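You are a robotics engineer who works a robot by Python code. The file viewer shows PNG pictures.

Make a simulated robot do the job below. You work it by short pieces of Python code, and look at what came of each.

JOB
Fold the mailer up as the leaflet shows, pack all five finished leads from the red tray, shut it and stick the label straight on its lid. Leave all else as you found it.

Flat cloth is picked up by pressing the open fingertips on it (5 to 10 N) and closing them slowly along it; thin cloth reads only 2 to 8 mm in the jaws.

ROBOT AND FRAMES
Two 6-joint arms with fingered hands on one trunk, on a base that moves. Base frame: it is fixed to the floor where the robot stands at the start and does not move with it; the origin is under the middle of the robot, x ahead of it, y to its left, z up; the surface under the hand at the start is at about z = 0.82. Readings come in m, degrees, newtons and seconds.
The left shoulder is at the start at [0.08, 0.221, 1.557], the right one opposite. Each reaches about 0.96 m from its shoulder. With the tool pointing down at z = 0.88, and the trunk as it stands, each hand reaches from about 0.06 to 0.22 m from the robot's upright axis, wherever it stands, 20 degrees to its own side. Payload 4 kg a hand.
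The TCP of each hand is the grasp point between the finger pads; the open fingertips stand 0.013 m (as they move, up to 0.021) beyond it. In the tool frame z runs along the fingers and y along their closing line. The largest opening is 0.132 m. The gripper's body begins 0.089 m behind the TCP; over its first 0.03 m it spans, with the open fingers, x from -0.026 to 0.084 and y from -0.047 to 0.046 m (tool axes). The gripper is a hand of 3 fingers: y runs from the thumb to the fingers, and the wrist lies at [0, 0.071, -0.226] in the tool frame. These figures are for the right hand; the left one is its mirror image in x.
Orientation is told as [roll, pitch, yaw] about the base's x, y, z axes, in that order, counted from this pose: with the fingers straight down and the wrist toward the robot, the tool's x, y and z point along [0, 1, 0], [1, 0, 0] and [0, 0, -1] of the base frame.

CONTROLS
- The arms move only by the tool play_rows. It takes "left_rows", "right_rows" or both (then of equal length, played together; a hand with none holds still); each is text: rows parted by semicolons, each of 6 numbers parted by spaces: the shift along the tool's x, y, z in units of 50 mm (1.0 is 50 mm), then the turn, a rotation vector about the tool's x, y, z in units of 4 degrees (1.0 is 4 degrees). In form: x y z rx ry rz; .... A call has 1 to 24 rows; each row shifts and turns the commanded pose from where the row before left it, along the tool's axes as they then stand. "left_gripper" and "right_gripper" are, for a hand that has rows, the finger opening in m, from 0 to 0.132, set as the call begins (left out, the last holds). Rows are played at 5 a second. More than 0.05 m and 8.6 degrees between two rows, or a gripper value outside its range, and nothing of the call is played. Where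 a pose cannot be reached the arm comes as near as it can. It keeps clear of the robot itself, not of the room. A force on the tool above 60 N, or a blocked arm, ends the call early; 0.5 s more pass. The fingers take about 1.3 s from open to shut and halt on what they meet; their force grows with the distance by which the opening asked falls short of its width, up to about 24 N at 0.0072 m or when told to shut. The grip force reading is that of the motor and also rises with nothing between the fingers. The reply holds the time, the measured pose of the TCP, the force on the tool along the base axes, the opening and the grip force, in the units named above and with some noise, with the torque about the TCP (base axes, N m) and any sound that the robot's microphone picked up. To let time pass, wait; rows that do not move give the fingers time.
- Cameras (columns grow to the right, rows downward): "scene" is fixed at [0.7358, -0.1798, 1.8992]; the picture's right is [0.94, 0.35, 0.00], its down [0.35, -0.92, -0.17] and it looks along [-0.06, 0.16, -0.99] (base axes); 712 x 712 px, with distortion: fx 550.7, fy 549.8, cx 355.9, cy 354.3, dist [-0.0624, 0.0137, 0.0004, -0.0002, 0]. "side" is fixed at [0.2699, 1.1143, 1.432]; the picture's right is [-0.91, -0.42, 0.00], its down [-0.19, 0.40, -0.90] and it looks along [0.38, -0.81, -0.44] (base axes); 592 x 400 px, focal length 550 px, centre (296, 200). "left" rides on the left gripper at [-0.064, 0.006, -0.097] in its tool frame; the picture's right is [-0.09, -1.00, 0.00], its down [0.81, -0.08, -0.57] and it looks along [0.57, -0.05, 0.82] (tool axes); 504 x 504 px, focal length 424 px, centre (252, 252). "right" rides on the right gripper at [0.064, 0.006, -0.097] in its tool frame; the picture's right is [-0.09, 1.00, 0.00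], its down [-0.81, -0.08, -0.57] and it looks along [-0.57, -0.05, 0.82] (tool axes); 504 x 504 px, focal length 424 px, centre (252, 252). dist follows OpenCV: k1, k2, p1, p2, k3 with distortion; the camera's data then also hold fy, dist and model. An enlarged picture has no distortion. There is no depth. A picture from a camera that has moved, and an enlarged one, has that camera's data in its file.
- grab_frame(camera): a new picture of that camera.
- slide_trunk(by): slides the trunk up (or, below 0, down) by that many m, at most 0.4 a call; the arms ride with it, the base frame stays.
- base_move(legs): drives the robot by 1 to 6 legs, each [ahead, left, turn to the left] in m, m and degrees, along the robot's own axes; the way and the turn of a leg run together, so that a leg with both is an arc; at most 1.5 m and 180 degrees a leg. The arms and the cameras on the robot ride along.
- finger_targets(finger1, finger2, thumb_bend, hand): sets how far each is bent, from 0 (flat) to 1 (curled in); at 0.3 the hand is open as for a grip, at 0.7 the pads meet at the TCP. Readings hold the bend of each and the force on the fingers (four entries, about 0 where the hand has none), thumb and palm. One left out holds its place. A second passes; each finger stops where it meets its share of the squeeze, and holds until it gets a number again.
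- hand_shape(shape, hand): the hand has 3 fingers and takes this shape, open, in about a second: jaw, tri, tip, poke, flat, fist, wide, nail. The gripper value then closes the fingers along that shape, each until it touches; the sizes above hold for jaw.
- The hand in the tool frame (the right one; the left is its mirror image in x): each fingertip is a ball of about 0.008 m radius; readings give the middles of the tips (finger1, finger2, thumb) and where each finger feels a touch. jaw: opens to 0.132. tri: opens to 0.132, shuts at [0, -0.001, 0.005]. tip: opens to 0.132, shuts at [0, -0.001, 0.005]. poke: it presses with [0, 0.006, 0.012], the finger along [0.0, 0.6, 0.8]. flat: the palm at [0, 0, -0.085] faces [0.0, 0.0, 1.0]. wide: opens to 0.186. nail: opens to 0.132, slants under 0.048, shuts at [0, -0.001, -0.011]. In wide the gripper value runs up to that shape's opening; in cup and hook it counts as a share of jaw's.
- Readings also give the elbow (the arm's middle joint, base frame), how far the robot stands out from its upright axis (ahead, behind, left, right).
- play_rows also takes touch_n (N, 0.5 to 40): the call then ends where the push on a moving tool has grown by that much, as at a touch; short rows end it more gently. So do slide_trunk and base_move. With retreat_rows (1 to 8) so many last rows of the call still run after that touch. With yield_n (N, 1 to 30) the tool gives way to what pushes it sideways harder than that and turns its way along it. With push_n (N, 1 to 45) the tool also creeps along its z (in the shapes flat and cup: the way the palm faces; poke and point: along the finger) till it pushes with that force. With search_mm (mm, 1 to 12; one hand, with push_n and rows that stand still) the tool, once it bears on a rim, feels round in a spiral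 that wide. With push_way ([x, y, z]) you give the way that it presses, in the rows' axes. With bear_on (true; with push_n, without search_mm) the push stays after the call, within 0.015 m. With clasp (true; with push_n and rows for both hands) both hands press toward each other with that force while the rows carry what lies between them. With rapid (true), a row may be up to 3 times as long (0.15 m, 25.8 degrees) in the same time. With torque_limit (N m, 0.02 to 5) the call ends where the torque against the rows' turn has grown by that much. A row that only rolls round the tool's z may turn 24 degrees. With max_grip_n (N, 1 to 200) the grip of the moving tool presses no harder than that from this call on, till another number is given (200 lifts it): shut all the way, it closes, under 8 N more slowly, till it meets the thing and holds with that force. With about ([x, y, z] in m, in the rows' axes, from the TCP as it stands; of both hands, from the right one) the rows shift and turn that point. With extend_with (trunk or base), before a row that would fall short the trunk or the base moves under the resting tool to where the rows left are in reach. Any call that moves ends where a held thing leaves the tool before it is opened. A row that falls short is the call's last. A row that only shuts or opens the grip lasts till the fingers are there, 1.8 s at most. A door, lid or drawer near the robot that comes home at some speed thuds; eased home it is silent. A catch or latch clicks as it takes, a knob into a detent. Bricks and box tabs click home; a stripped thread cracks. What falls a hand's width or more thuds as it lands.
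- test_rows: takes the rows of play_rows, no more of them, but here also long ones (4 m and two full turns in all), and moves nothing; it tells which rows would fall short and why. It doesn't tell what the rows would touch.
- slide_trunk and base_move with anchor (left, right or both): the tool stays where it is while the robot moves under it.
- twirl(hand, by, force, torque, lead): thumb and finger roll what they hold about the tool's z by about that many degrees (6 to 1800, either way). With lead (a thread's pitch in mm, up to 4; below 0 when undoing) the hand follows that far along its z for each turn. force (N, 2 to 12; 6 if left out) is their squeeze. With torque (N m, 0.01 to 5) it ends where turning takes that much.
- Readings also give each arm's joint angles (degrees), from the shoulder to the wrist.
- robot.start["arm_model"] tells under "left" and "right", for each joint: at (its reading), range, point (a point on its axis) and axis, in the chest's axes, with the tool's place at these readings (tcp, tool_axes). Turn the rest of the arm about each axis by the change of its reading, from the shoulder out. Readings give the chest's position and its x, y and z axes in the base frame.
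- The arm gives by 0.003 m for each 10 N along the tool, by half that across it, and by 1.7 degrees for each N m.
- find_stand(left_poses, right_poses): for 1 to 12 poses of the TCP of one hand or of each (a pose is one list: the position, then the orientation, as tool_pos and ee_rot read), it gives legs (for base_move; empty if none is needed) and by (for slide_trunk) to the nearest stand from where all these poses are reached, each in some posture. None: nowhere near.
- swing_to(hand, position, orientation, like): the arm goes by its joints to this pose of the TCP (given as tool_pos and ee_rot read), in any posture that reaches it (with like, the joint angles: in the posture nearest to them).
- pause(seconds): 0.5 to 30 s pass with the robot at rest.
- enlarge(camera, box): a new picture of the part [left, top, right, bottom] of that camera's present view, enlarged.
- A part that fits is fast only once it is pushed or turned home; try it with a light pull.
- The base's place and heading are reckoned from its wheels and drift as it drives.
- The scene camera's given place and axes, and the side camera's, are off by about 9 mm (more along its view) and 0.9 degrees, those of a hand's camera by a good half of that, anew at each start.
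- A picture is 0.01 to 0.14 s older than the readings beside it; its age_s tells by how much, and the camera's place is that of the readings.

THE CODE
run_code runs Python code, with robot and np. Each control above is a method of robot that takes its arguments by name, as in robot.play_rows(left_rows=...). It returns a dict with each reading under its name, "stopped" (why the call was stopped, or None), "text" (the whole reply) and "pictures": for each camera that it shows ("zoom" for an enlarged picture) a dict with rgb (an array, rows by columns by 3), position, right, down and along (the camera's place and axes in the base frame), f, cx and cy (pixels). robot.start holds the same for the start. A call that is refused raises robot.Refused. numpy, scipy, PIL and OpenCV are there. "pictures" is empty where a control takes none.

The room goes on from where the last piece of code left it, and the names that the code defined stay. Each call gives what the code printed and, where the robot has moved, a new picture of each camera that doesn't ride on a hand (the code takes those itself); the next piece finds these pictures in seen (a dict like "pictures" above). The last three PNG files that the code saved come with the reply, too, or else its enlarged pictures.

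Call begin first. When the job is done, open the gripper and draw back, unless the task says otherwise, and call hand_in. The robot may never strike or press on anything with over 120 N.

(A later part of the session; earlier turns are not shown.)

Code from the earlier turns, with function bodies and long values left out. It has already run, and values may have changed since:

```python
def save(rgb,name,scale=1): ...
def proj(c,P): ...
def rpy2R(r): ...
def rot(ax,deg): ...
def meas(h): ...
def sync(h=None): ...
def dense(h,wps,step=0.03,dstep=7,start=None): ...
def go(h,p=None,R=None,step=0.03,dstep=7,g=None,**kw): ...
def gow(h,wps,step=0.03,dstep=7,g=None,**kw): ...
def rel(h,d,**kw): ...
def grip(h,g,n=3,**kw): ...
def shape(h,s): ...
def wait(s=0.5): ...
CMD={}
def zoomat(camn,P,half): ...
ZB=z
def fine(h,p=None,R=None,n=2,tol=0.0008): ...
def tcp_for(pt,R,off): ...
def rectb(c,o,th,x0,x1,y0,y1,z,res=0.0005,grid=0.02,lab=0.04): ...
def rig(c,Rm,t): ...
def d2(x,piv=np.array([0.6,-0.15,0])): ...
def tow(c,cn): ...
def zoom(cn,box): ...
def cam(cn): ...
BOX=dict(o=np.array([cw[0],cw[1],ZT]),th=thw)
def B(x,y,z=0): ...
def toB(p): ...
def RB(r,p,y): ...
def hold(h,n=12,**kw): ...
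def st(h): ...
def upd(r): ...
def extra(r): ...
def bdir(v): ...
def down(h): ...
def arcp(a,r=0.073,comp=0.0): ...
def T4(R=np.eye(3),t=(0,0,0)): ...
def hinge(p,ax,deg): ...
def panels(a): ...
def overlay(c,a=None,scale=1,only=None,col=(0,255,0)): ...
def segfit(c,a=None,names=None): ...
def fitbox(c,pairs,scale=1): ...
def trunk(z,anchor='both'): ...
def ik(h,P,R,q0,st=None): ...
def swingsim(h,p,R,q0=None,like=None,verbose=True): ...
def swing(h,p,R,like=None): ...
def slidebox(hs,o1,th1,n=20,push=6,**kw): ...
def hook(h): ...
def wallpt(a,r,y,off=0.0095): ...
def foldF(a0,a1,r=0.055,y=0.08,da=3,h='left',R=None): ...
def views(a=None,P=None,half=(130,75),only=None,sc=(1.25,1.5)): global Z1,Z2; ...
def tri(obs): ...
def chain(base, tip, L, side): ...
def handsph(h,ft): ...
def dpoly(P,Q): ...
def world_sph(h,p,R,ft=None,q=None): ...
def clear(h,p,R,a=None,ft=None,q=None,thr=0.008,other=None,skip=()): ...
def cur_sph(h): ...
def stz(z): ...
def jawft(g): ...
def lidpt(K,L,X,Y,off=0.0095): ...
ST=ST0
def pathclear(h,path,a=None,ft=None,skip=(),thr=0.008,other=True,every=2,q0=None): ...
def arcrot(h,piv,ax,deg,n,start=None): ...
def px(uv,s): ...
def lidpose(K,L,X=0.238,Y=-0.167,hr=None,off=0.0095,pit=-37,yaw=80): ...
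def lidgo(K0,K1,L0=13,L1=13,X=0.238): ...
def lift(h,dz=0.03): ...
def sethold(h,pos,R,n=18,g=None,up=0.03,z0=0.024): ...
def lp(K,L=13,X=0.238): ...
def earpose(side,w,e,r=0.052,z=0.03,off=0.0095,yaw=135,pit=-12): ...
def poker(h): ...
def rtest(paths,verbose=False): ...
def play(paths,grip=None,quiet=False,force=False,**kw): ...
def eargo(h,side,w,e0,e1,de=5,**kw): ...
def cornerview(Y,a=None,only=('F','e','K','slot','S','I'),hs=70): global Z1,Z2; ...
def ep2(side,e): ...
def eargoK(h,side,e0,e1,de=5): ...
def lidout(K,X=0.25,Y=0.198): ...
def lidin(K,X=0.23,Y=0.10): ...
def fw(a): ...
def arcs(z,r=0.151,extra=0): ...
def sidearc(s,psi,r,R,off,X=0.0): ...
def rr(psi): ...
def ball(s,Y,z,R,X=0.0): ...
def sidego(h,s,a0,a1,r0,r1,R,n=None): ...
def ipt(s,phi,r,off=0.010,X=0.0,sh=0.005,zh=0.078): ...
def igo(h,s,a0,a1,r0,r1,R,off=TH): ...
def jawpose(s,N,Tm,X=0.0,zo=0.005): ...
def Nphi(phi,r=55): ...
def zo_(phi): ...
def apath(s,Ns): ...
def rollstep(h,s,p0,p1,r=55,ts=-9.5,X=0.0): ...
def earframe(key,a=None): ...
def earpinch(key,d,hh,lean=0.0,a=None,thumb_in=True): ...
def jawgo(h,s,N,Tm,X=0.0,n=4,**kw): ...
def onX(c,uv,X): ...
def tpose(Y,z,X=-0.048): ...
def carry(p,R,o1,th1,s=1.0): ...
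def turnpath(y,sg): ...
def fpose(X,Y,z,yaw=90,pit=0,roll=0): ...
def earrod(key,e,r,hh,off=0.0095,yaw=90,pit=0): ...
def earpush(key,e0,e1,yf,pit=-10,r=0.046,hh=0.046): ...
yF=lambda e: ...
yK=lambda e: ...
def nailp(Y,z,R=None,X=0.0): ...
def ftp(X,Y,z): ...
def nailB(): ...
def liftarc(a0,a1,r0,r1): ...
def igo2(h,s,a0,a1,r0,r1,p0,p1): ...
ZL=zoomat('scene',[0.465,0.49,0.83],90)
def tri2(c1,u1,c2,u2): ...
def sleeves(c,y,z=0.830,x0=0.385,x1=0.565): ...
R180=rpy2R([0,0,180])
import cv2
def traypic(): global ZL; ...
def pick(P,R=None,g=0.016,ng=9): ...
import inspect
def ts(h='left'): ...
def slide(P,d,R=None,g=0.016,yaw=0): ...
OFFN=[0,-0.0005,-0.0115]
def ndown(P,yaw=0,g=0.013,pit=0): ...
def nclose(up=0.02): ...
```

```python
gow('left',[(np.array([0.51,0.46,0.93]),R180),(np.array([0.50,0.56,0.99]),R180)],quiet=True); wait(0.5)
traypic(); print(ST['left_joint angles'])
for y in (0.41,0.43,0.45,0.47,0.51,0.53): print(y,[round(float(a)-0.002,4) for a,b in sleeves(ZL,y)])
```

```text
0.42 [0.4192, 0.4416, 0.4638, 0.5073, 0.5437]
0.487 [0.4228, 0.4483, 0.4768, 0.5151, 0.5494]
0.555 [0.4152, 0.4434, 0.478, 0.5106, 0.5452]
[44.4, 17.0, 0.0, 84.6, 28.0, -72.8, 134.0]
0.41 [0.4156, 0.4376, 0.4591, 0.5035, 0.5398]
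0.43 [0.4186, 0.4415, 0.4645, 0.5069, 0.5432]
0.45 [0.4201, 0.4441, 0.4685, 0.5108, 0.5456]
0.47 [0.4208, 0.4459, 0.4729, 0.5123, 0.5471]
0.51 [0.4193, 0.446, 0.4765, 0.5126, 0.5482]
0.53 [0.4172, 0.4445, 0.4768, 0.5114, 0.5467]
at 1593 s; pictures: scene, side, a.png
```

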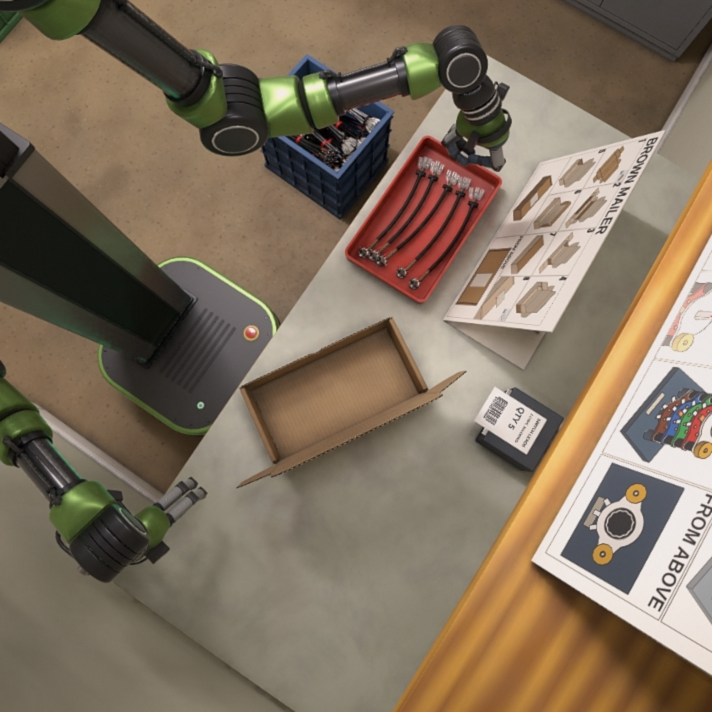

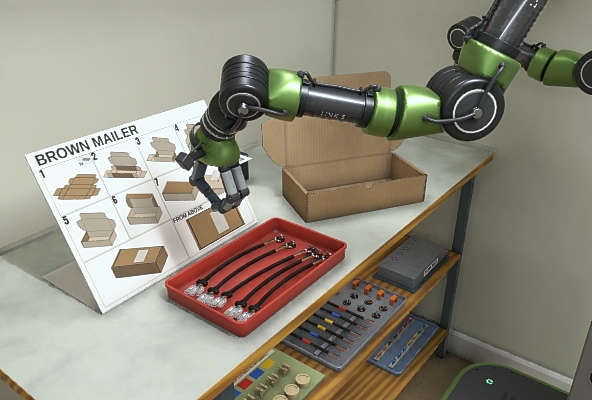

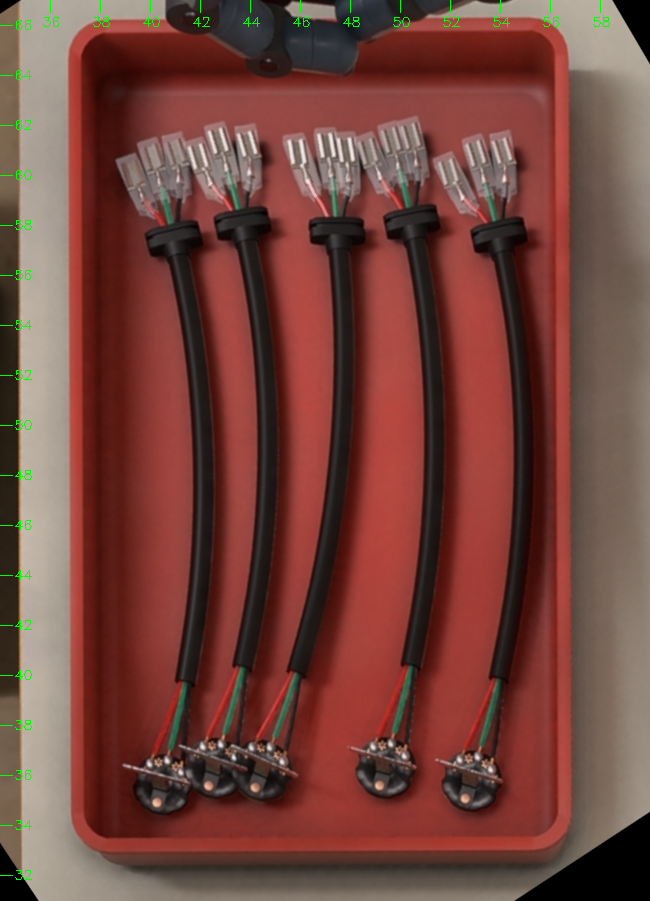

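```python
def nudge(P,d,yaw=0,g=0.013,pit=0,z=0.8338,yaw2=None):
    R=rot([0,0,1],yaw)@rpy2R([0,pit,180]); off=[0,-0.0005,0.005]
    R2=R if yaw2 is None else rot([0,0,1],yaw2)@rpy2R([0,pit,180])
    grip('left',g,4); sync('left')
    gow('left',[(tcp_for([P[0],P[1],0.90],R,off),R),(tcp_for([P[0],P[1],0.848],R,off),R)],quiet=True); fine('left')
    r=go('left',tcp_for([P[0],P[1],z],R,off),R,step=0.002,touch_n=2.2,quiet=True); wait(0.5); print(extra(r)); ts()
    if r['stopped']: return r
    r=go('left',tcp_for([P[0]+d[0],P[1]+d[1],z],R2,off),R2,step=0.002,dstep=1,touch_n=2.2,quiet=True); wait(0.5); print(extra(r)); ts()
    cl=cam('left'); save(cl['rgb'],'b.png',1.3)
    dd=np.array(d,float)/np.linalg.norm(d)*0.003
    rel('left',[-dd[0],-dd[1],0.001],step=0.003,quiet=True)
    rel('left',[0,0,0.03],step=0.008,quiet=True); return r
def look():
    p,R=CMD['left']
    gow('left',[(np.array([p[0],p[1],0.93]),R),(np.array([0.48,0.56,0.99]),R180)],quiet=True); wait(0.5)
    traypic()
    for y in (0.44,0.46,0.48,0.50): print(y,[round(float(a)-0.002,4) for a,b in sleeves(ZL,y)])
shape('left','jaw'); grip('left',0.013,7); sync('left')
nudge([0.4752,0.492],[0.022,0],yaw=-3,yaw2=0)
look()
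```

```text
tipsT [[-11.4, 14.8, 5.8], [11.5, 14.0, 4.3], [-0.2, -15.3, 3.6]] z [832.5, 834.1, 834.9] gap 0.0132 ff [0.1, 0.0, 0.1, 0.0, 0.7, 0.0] F [0.29, 0.06, 0.7] touch [None, None, [0.0015, -0.0168, 0.0148]]
stopped in row 9 (left hand): the force on the tool changed by as much as was asked; the commanded pose now lies on the row's line, as far along as the tool got
 tipsT [[-11.6, 14.0, 4.8], [12.2, 15.1, 4.7], [-0.2, -15.8, 4.8]] z [833.7, 833.9, 833.6] gap 0.0141 ff [0.0, 0.0, 0.0, 0.0, 1.5, 0.0] F [-0.03, 0.61, 2.3] touch [None, None, [-0.0013, -0.0171, 0.0136]]
0.42 [0.4192, 0.4401, 0.4776, 0.5095, 0.5437]
0.487 [0.4227, 0.4482, 0.4863, 0.517, 0.5494]
0.555 [0.4152, 0.4431, 0.4833, 0.5125, 0.5451]
0.44 [0.4195, 0.4427, 0.4801, 0.5105, 0.5447]
0.46 [0.4205, 0.445, 0.4825, 0.5126, 0.5465]
0.48 [0.4208, 0.446, 0.484, 0.5147, 0.5474]
0.5 [0.4201, 0.4462, 0.4846, 0.515, 0.5474]
at 1612 s; pictures: scene, side, b.png, a.png
```

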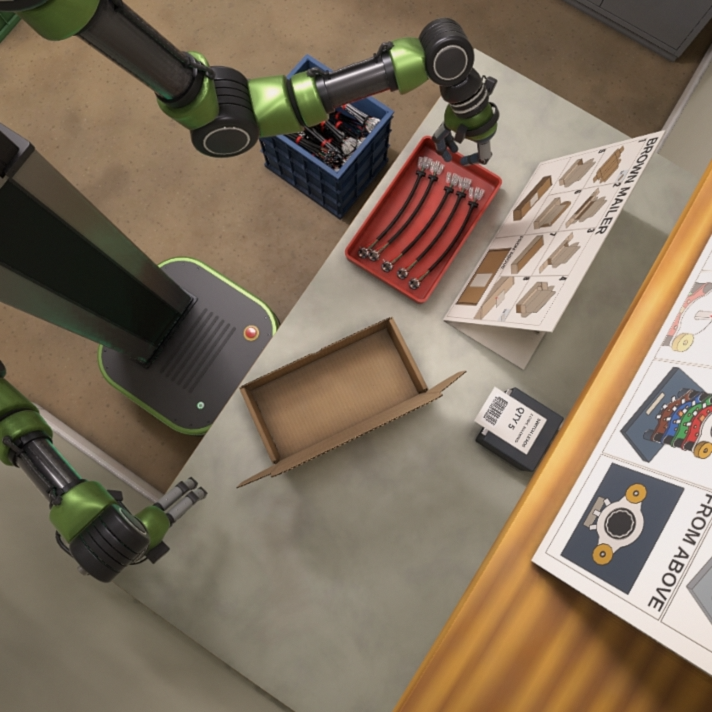

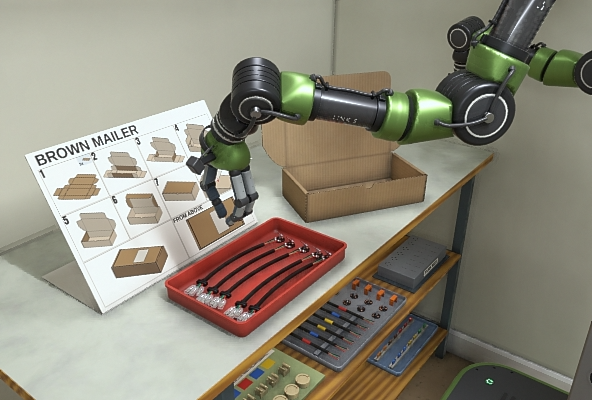

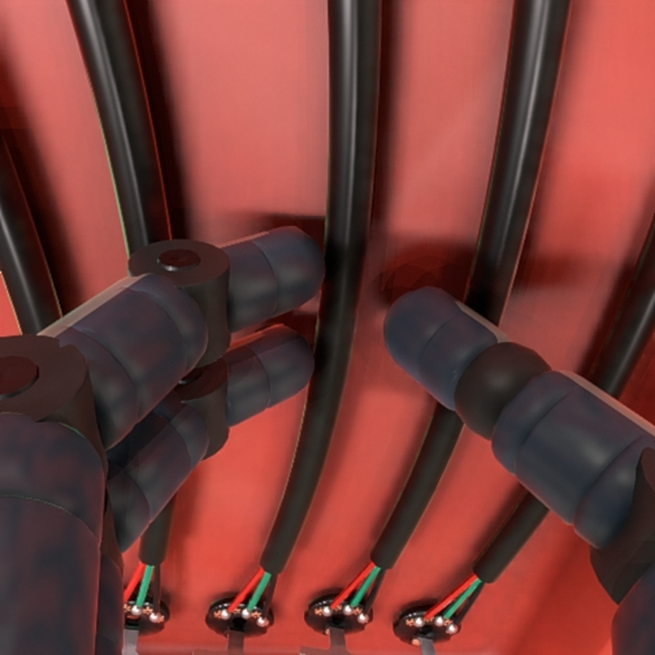

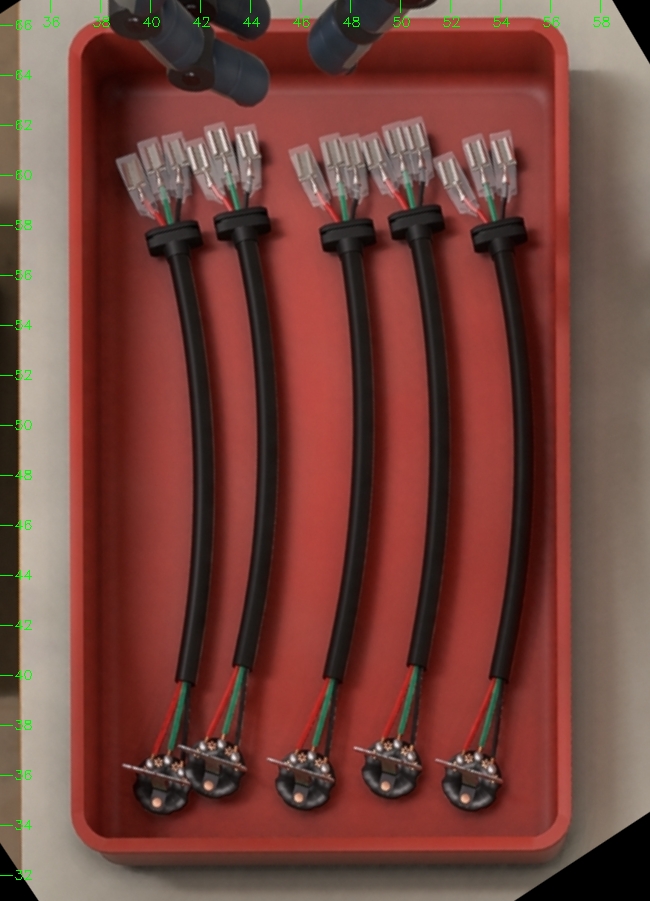

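```python
nudge([0.4845,0.488],[0.0155,0],yaw=0,g=0.012,z=0.8353)
look()
```

```text
tipsT [[-11.6, 14.0, 4.8], [11.7, 13.6, 6.0], [-0.3, -15.0, 3.4]] z [836.0, 834.7, 837.4] gap 0.0114 ff [0.1, 0.0, 0.0, 0.0, 0.0, 0.0] F [0.3, 0.48, 0.5] touch None

 tipsT [[-11.6, 14.0, 4.8], [11.7, 13.6, 6.0], [-0.3, -15.0, 3.4]] z [836.2, 834.9, 837.6] gap 0.0122 ff [0.1, 0.0, 0.1, 0.0, 0.2, 0.0] F [-0.26, -0.67, 0.5] touch None
0.42 [0.4194, 0.4417, 0.4929, 0.5227, 0.5481]
0.487 [0.4231, 0.4486, 0.4972, 0.5262, 0.5533]
0.555 [0.4155, 0.4435, 0.4908, 0.519, 0.5478]
0.44 [0.4198, 0.443, 0.4933, 0.5216, 0.5489]
0.46 [0.4208, 0.4453, 0.4948, 0.524, 0.5507]
0.48 [0.4211, 0.4465, 0.4952, 0.5243, 0.5512]
0.5 [0.4205, 0.4465, 0.4949, 0.5239, 0.551]
at 1626 s; pictures: scene, side, b.png, a.png
```

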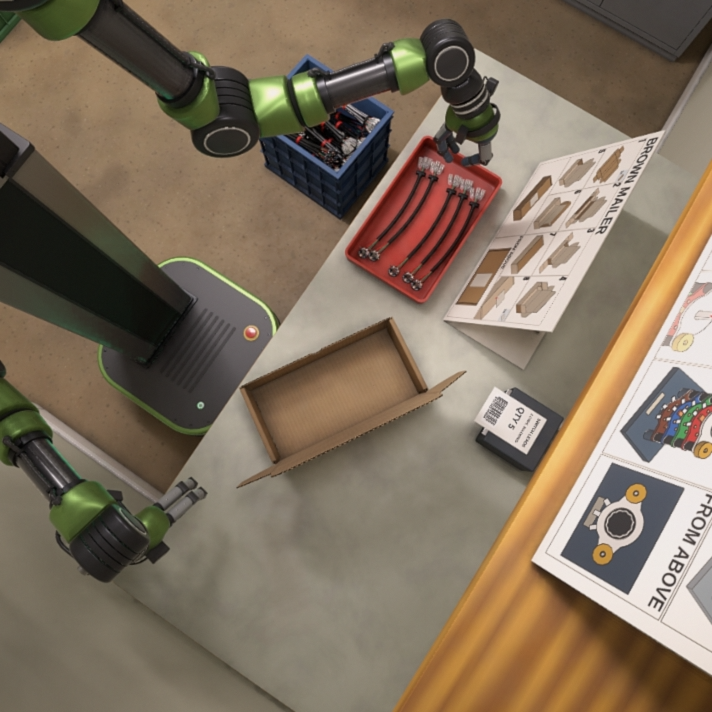

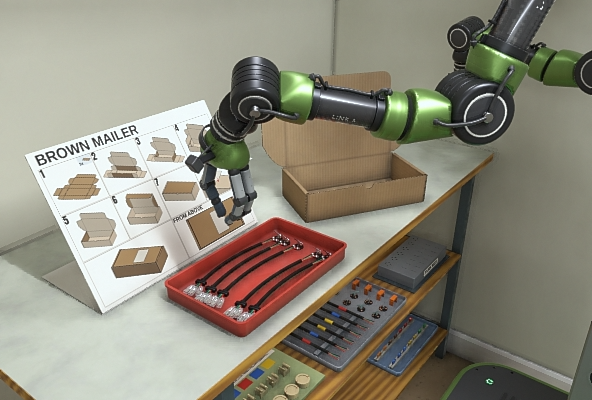

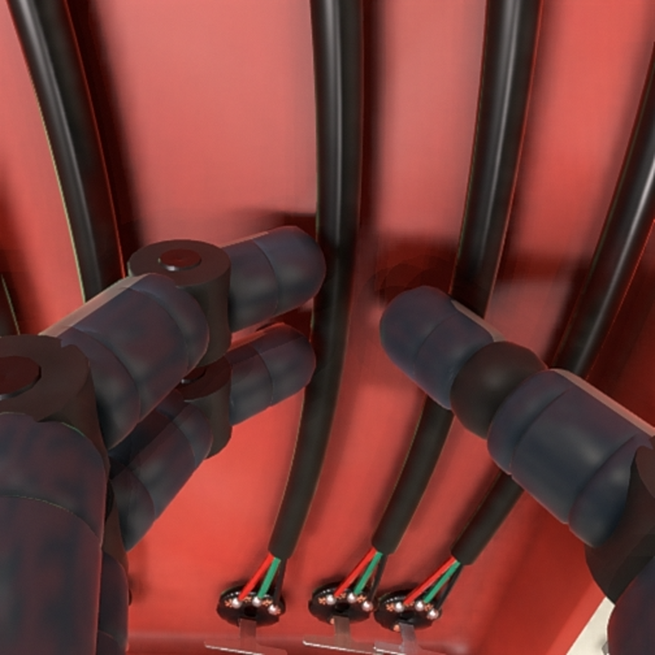

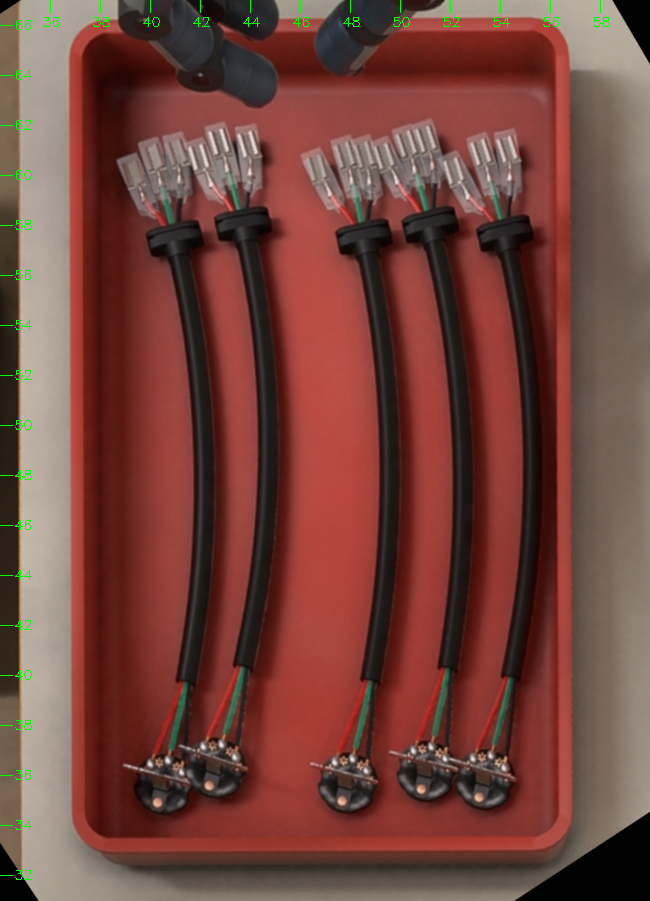

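```python
shape('left','nail'); grip('left',0.014,7); sync('left')
ndown([0.4955,0.478],0,g=0.014)
nclose()
```

```text
tipsT [[-12.1, 16.2, -11.4], [11.9, 14.7, -11.0], [0.0, -15.9, -12.8]] z [833.8, 833.4, 835.2] gap 0.0145 ff [0.0, 0.0, 0.0, 0.0, 0.6, 0.0] F [-0.4, 0.42, 0.7] touch [None, None, [-0.0012, -0.0201, -0.0049]]
 tipsT [[-12.1, 16.2, -11.4], [11.9, 14.7, -11.0], [0.0, -15.9, -12.8]] z [833.7, 833.3, 835.1] gap 0.0145 ff [0.0, 0.1, 0.0, 0.1, 2.8, 0.0] F [-0.68, -1.07, 2.6] touch [None, None, [-0.0003, -0.0164, -0.003]]
 tipsT [[-12.1, 10.3, -10.8], [11.2, 8.5, -11.1], [-0.8, -9.6, -11.8]] z [832.8, 833.1, 833.8] gap 0.0036 ff [1.5, 2.9, 0.0, 0.1, 4.8, 0.0] F [-0.66, -1.17, 3.1] touch [[-0.0123, 0.0047, -0.0085], [0.0107, 0.0024, -0.0085], [-0.0001, -0.0053, -0.0088]]

 tipsT [[-12.1, 10.3, -10.8], [13.4, 9.1, -9.2], [-0.8, -9.6, -11.8]] z [850.2, 848.6, 851.2] gap 0.0033 ff [1.5, 1.7, 0.0, 0.0, 3.0, 0.0] F [-0.5, -0.52, 0.5] touch [[-0.0126, 0.0037, -0.0075], [0.0107, 0.0029, -0.0077], [0.0001, -0.0046, -0.0083]]

 tipsT [[-12.1, 10.3, -10.8], [12.2, 9.4, -10.8], [-0.8, -9.6, -11.8]] z [850.3, 850.3, 851.3] gap 0.0036 ff [1.4, 1.8, 0.1, 0.1, 3.1, 0.0] F [-0.64, 0.58, -0.7] touch [[-0.0133, 0.0049, -0.0068], [0.0113, 0.0032, -0.0082], [0.0003, -0.0037, -0.0084]]
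at 1646 s; pictures: scene, side, a.png, b.png, c.png
```

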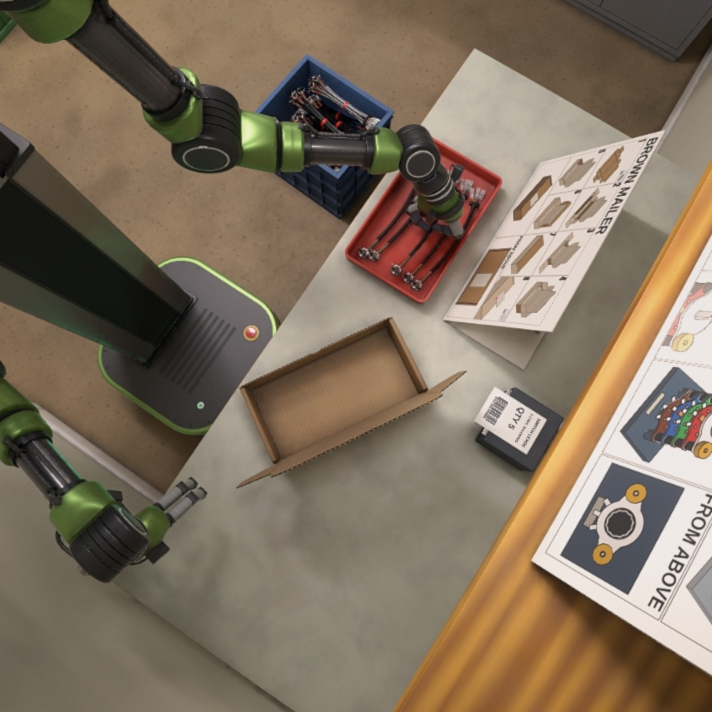

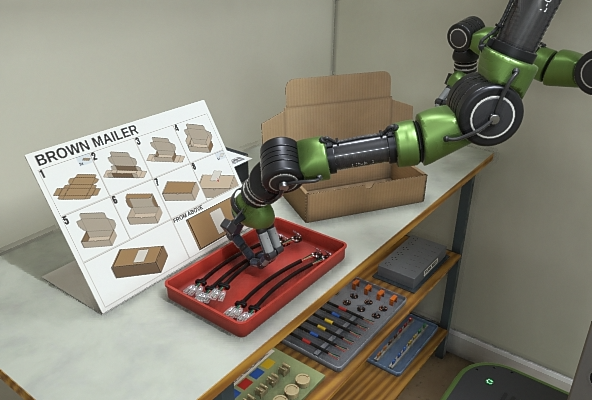

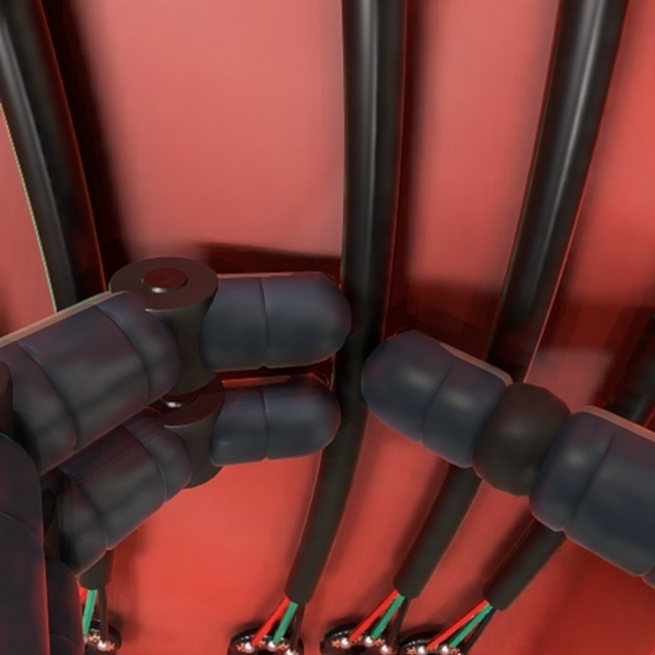

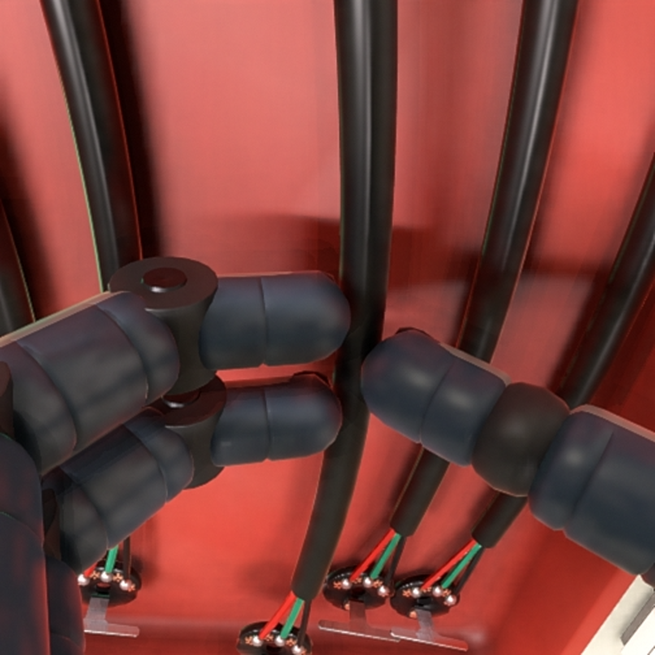

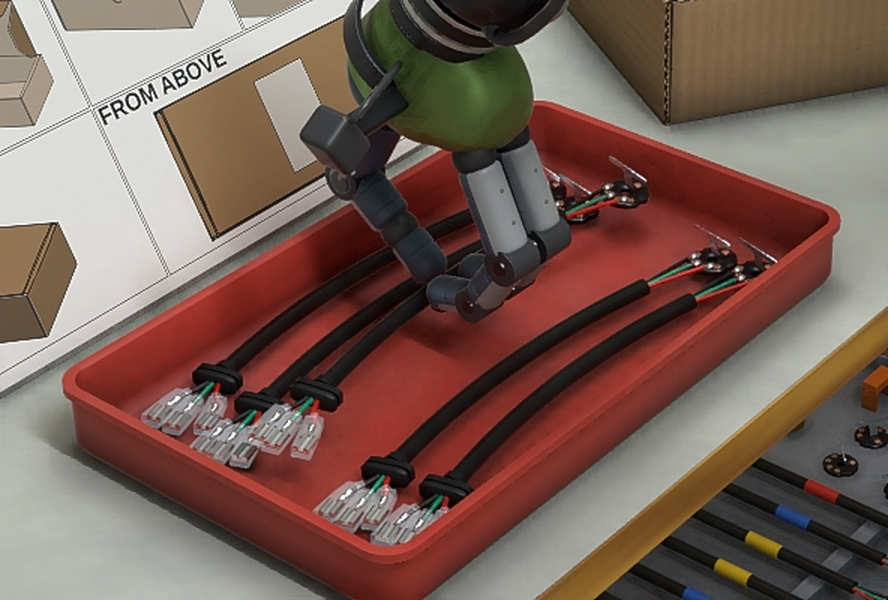

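```python
r=rel('left',[0,0,0.02],step=0.006,quiet=True); ts(); print(extra(r))
wait(4); ts()
cl=cam('left'); save(cl['rgb'],'b.png',1.3)
Z=zoomat('side',meas('left')[0],70); save(Z['rgb'],'c.png',1.5)
NP=[(9.5,-11,8),(32,-17,9.5),(42,-28,10),(52,-38,11),(40,-63,11),(27,-88,12),(30,-105,18),(45,-150,35),(71,-226,48),(-9.6,-12,8.5),(-27,-27,9.5),(-41,-38,11),(-55,-48,12),(-40,-72,14),(-25,-100,22),(5,-150,40)]
def boxclear(X,z,pit,prof=NP,off=(0,-6)):
    R=rpy2R([0,pit,180]); out=[]
    for y,zz,r in prof:
        c=np.array([X,0,z])+R@np.array([0,y-off[0],zz-off[1]])
        dfl=c[2]-3-r
        dfr=np.hypot(c[0]+73.5,max(0,c[2]-76))-r
        dbk=(73.5-c[0]-r) if c[2]<76 else (73.5+(c[2]-76)*0.1-c[0]-r)
        out.append((dfl,dfr,dbk))
    return np.min(out,0).round(1)
for X,z,pit in [(30,22,30),(30,22,28),(4,12,5),(0,10,0),(12,16,15),(-8,16,-5),(-24,20,-25),(30,22,-30)]: print(X,z,pit,boxclear(X,z,pit))
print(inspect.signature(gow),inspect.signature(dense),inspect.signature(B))
```

```text
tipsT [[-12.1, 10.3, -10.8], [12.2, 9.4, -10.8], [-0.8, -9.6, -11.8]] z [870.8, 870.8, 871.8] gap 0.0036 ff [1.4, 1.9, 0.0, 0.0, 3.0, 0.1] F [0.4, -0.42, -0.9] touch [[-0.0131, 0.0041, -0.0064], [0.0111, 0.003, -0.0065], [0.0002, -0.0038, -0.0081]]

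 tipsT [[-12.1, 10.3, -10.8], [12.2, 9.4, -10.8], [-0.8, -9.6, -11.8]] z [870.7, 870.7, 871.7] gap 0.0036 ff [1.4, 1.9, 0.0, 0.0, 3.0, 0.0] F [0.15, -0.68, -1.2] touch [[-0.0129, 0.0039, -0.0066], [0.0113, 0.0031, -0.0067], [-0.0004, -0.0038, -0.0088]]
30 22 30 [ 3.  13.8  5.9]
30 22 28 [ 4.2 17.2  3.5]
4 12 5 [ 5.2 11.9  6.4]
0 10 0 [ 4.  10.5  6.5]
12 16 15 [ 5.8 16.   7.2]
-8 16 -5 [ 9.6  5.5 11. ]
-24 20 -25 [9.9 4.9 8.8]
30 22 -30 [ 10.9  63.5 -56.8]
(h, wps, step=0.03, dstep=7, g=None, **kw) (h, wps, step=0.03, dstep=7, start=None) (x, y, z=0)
at 1651 s; pictures: scene, side, b.png, c.png
```

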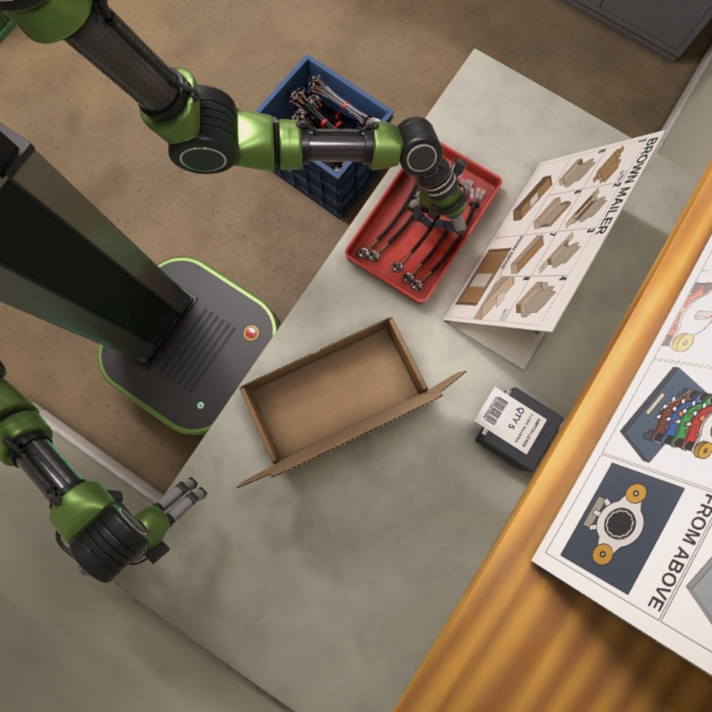

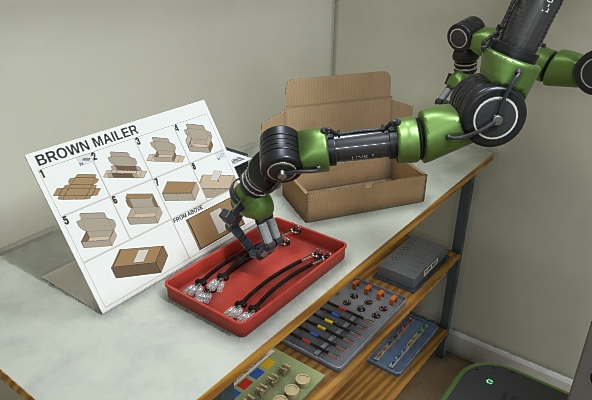

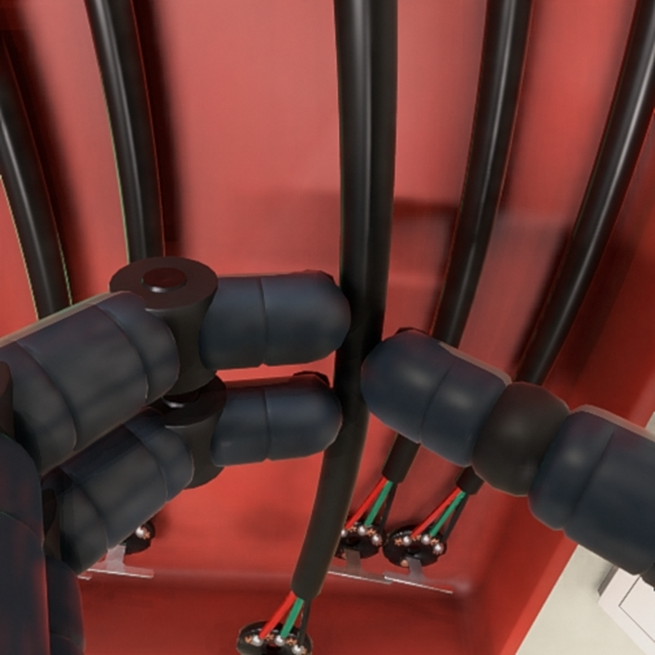

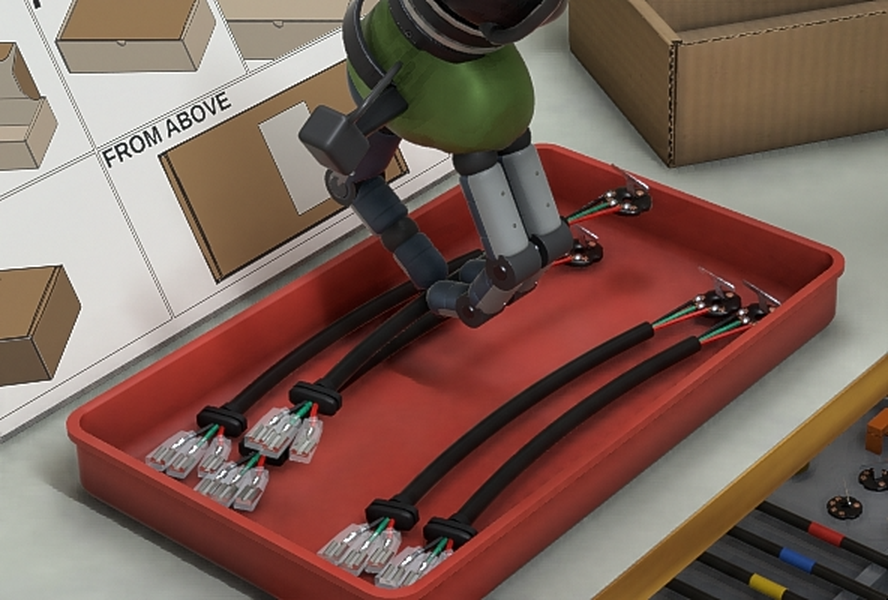

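```python
OFFS=[0,-0.0005,-0.006]
def tobox(X=0.0,Y=0.0,yaw=0,pit=0):
    p,R=CMD['left']; s=p+R@np.array(OFFS)
    R1=rot([0,0,1],-15)@R180; R2=RB(0,pit,180+yaw)
    wps=[(tcp_for([s[0],s[1],0.925],R,OFFS),R),(tcp_for([0.485,0.34,0.935],R1,OFFS),R1),(tcp_for(B(0,0.10,0.115),RB(0,0,180+yaw),OFFS),RB(0,0,180+yaw)),(tcp_for(B(X,Y,0.11),R2,OFFS),R2)]
    r=gow('left',wps,step=0.018,dstep=4,quiet=True); wait(0.5); print(extra(r)); ts(); print(ST['left_joint angles'])
def boxpic(z=0.01,name='a.png'):
    global ZB
    ZB=zoomat('scene',B(0,0,0.04),115)
    xs=np.arange(-0.12,0.13,0.0005); ys=np.arange(0.20,-0.20,-0.0005); XX,YY=np.meshgrid(xs,ys)
    P=np.array(BOX['o'])+np.stack([XX.ravel(),YY.ravel(),np.full(XX.size,z)],1)@rot([0,0,1],BOX['th']).T
    uv=proj(ZB,P).astype(np.float32)
    im=cv2.remap(ZB['rgb'],uv[:,0].reshape(XX.shape),uv[:,1].reshape(XX.shape),cv2.INTER_LINEAR)
    f=lambda x,y:(int(round((x+0.12)/0.0005)),int(round((0.2-y)/0.0005)))
    cv2.rectangle(im,f(-0.0735,0.149),f(0.0735,-0.149),(0,255,0),1)
    for x in np.arange(-0.06,0.061,0.02): cv2.line(im,f(x,0.2),f(x,0.19),(0,255,0),1); cv2.putText(im,'%d'%round(x*100),(f(x,0)[0]-8,34),0,0.45,(0,255,0),1)
    save(im,name,1)
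tobox(0.0,-0.002)
boxpic(0.11); cl=cam('left'); save(cl['rgb'],'b.png',1.3)
Z=zoomat('side',B(0,0,0.08),70); save(Z['rgb'],'c.png',1.5)
```

```text
stopped in row 11 (left hand): the held thing left the tool; the commanded pose is now the measured one
 tipsT [[-12.3, 5.8, -11.8], [12.4, 5.4, -11.8], [0.7, -6.4, -13.4]] z [938.5, 938.6, 940.2] gap 0.0 ff [0.0, 0.0, 0.1, 0.0, 0.0, 0.0] F [-1.05, -0.34, 0.3] touch None
[-3.9, 5.6, 0.0, 89.0, 20.5, -59.5, 147.6]
at 1658 s; pictures: scene, side, a.png, b.png, c.png
```

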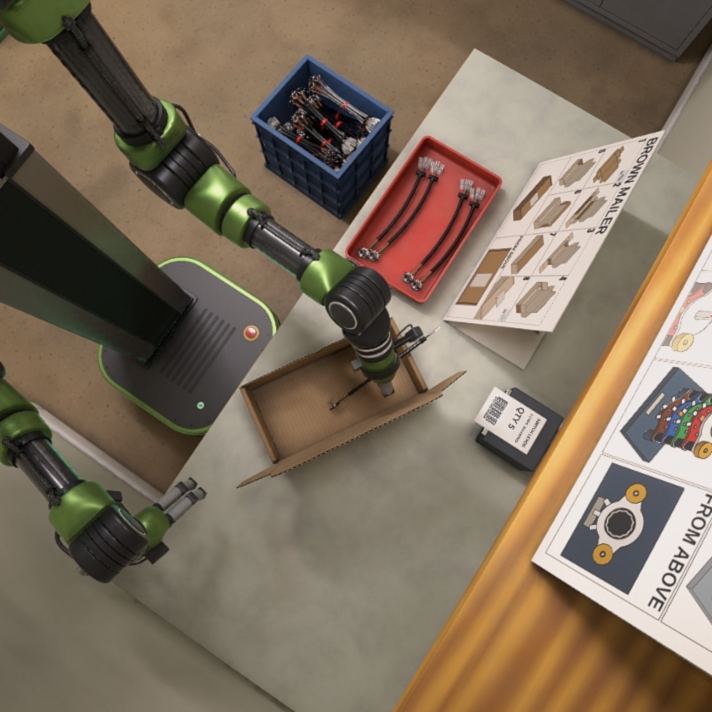

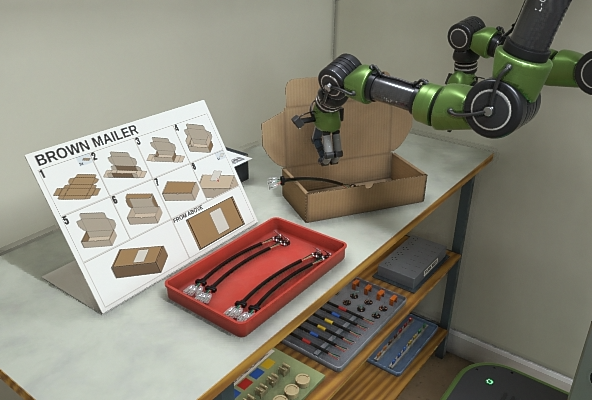

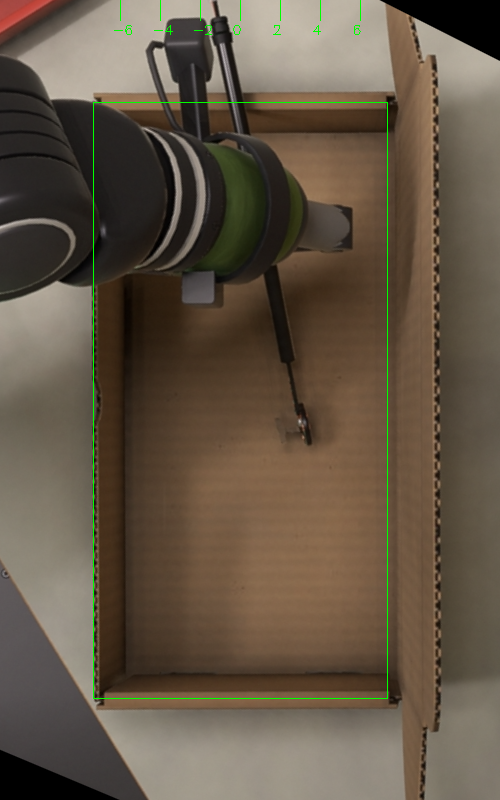

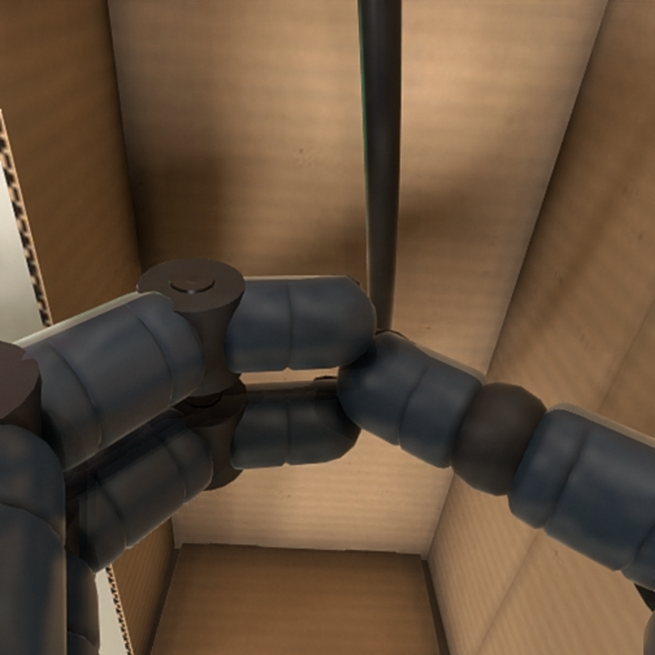

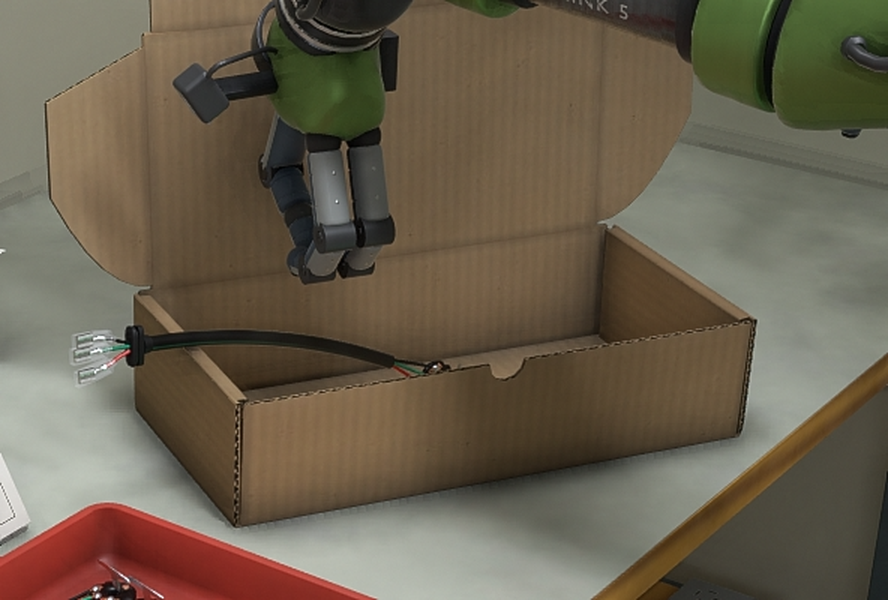

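```python
p,R=CMD['left']; print(toB(p))
cL0=cam('left')
gow('left',[(p+[0,0,0.07],R)],quiet=True); wait(0.5)
shape('left','jaw'); grip('left',0.03,7); sync('left')
cL1=cam('left'); save(cL1['rgb'],'b.png',1.5)
gow('left',[(np.array([0.45,0.38,1.0]),rot([0,0,1],-15)@R180)],quiet=True); wait(0.5)
ZS=zoomat('scene',B(0,0.09,0.06),70); save(ZS['rgb'],'a.png',1.2)
ZD=zoomat('side',B(0,0.09,0.06),45); save(ZD['rgb'],'c.png',1.5)
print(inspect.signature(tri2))
```

```text
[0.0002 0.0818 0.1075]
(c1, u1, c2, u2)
at 1667 s; pictures: scene, side, b.png, a.png, c.png
```

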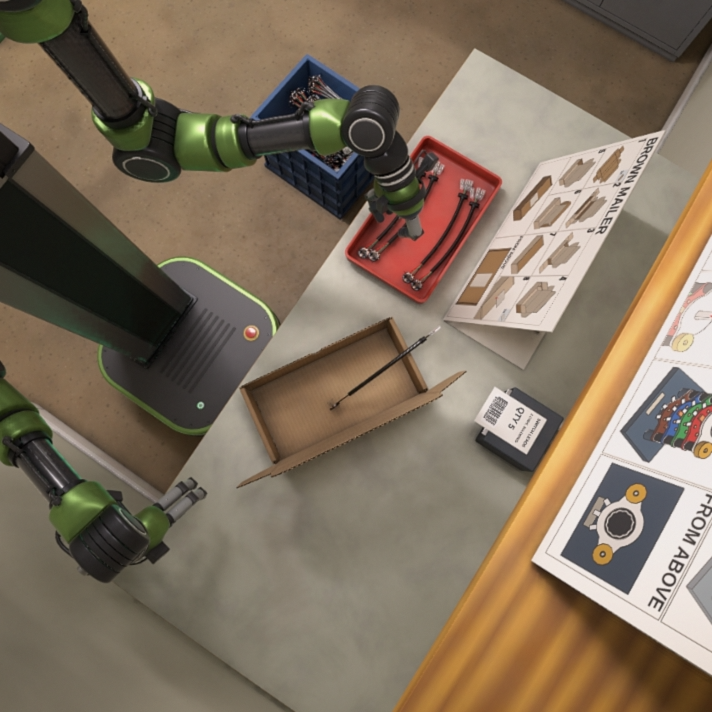

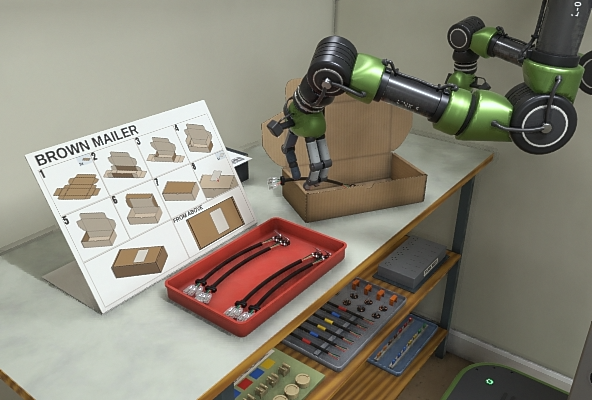

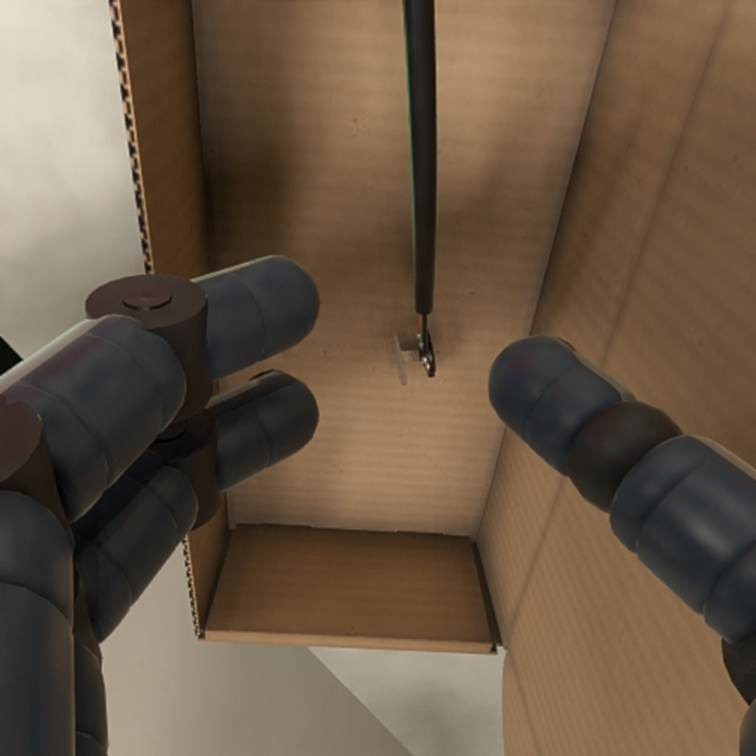

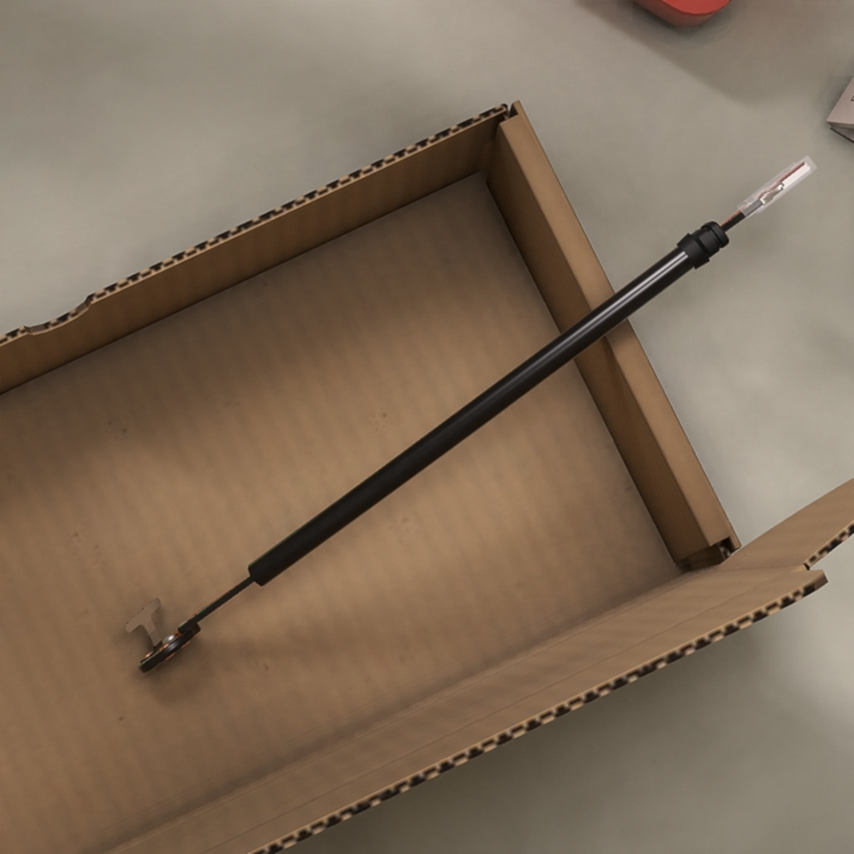

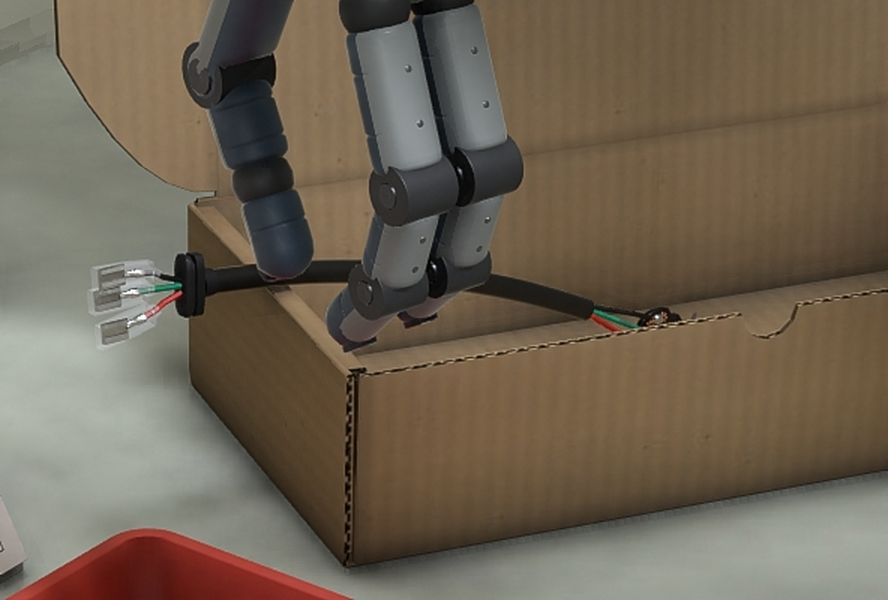

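```python
for a,b in [((254,575),(590,308)),((690,252),(207,280)),((168,650),(660,322)),((815,162),(90,300))]:
    r=tri2(ZS,np.array(a)/1.2,ZD,np.array(b)/1.5); 
    P=r[0] if isinstance(r,tuple) else r
    print((toB(P)*1000).round(1), r[1:] if isinstance(r,tuple) else '')
# wall corner check
for a,b in [((512,104),(353,372)),((732,545),(193,203))]:
    r=tri2(ZS,np.array(a)/1.2,ZD,np.array(b)/1.5); P=r[0] if isinstance(r,tuple) else r
    print('corner',(toB(P)*1000).round(1), r[1:] if isinstance(r,tuple) else '')
```

```text
[16.9 22.1 38. ] (np.float64(0.0004667538005971759),)
[-11.7 184.9  86.2] (np.float64(0.0005381934532764839),)
[ 25.7 -12.5  22.9] (np.float64(0.00029657631377608823),)
[-20.5 231.2  89.5] (np.float64(0.0006644004108082819),)
corner [-79.  157.1  76.8] (np.float64(0.0005490527670219446),)
corner [ 74.8 158.3  76.4] (np.float64(0.0015386956931928693),)
at 1667 s; pictures: none, as the robot has not moved
```

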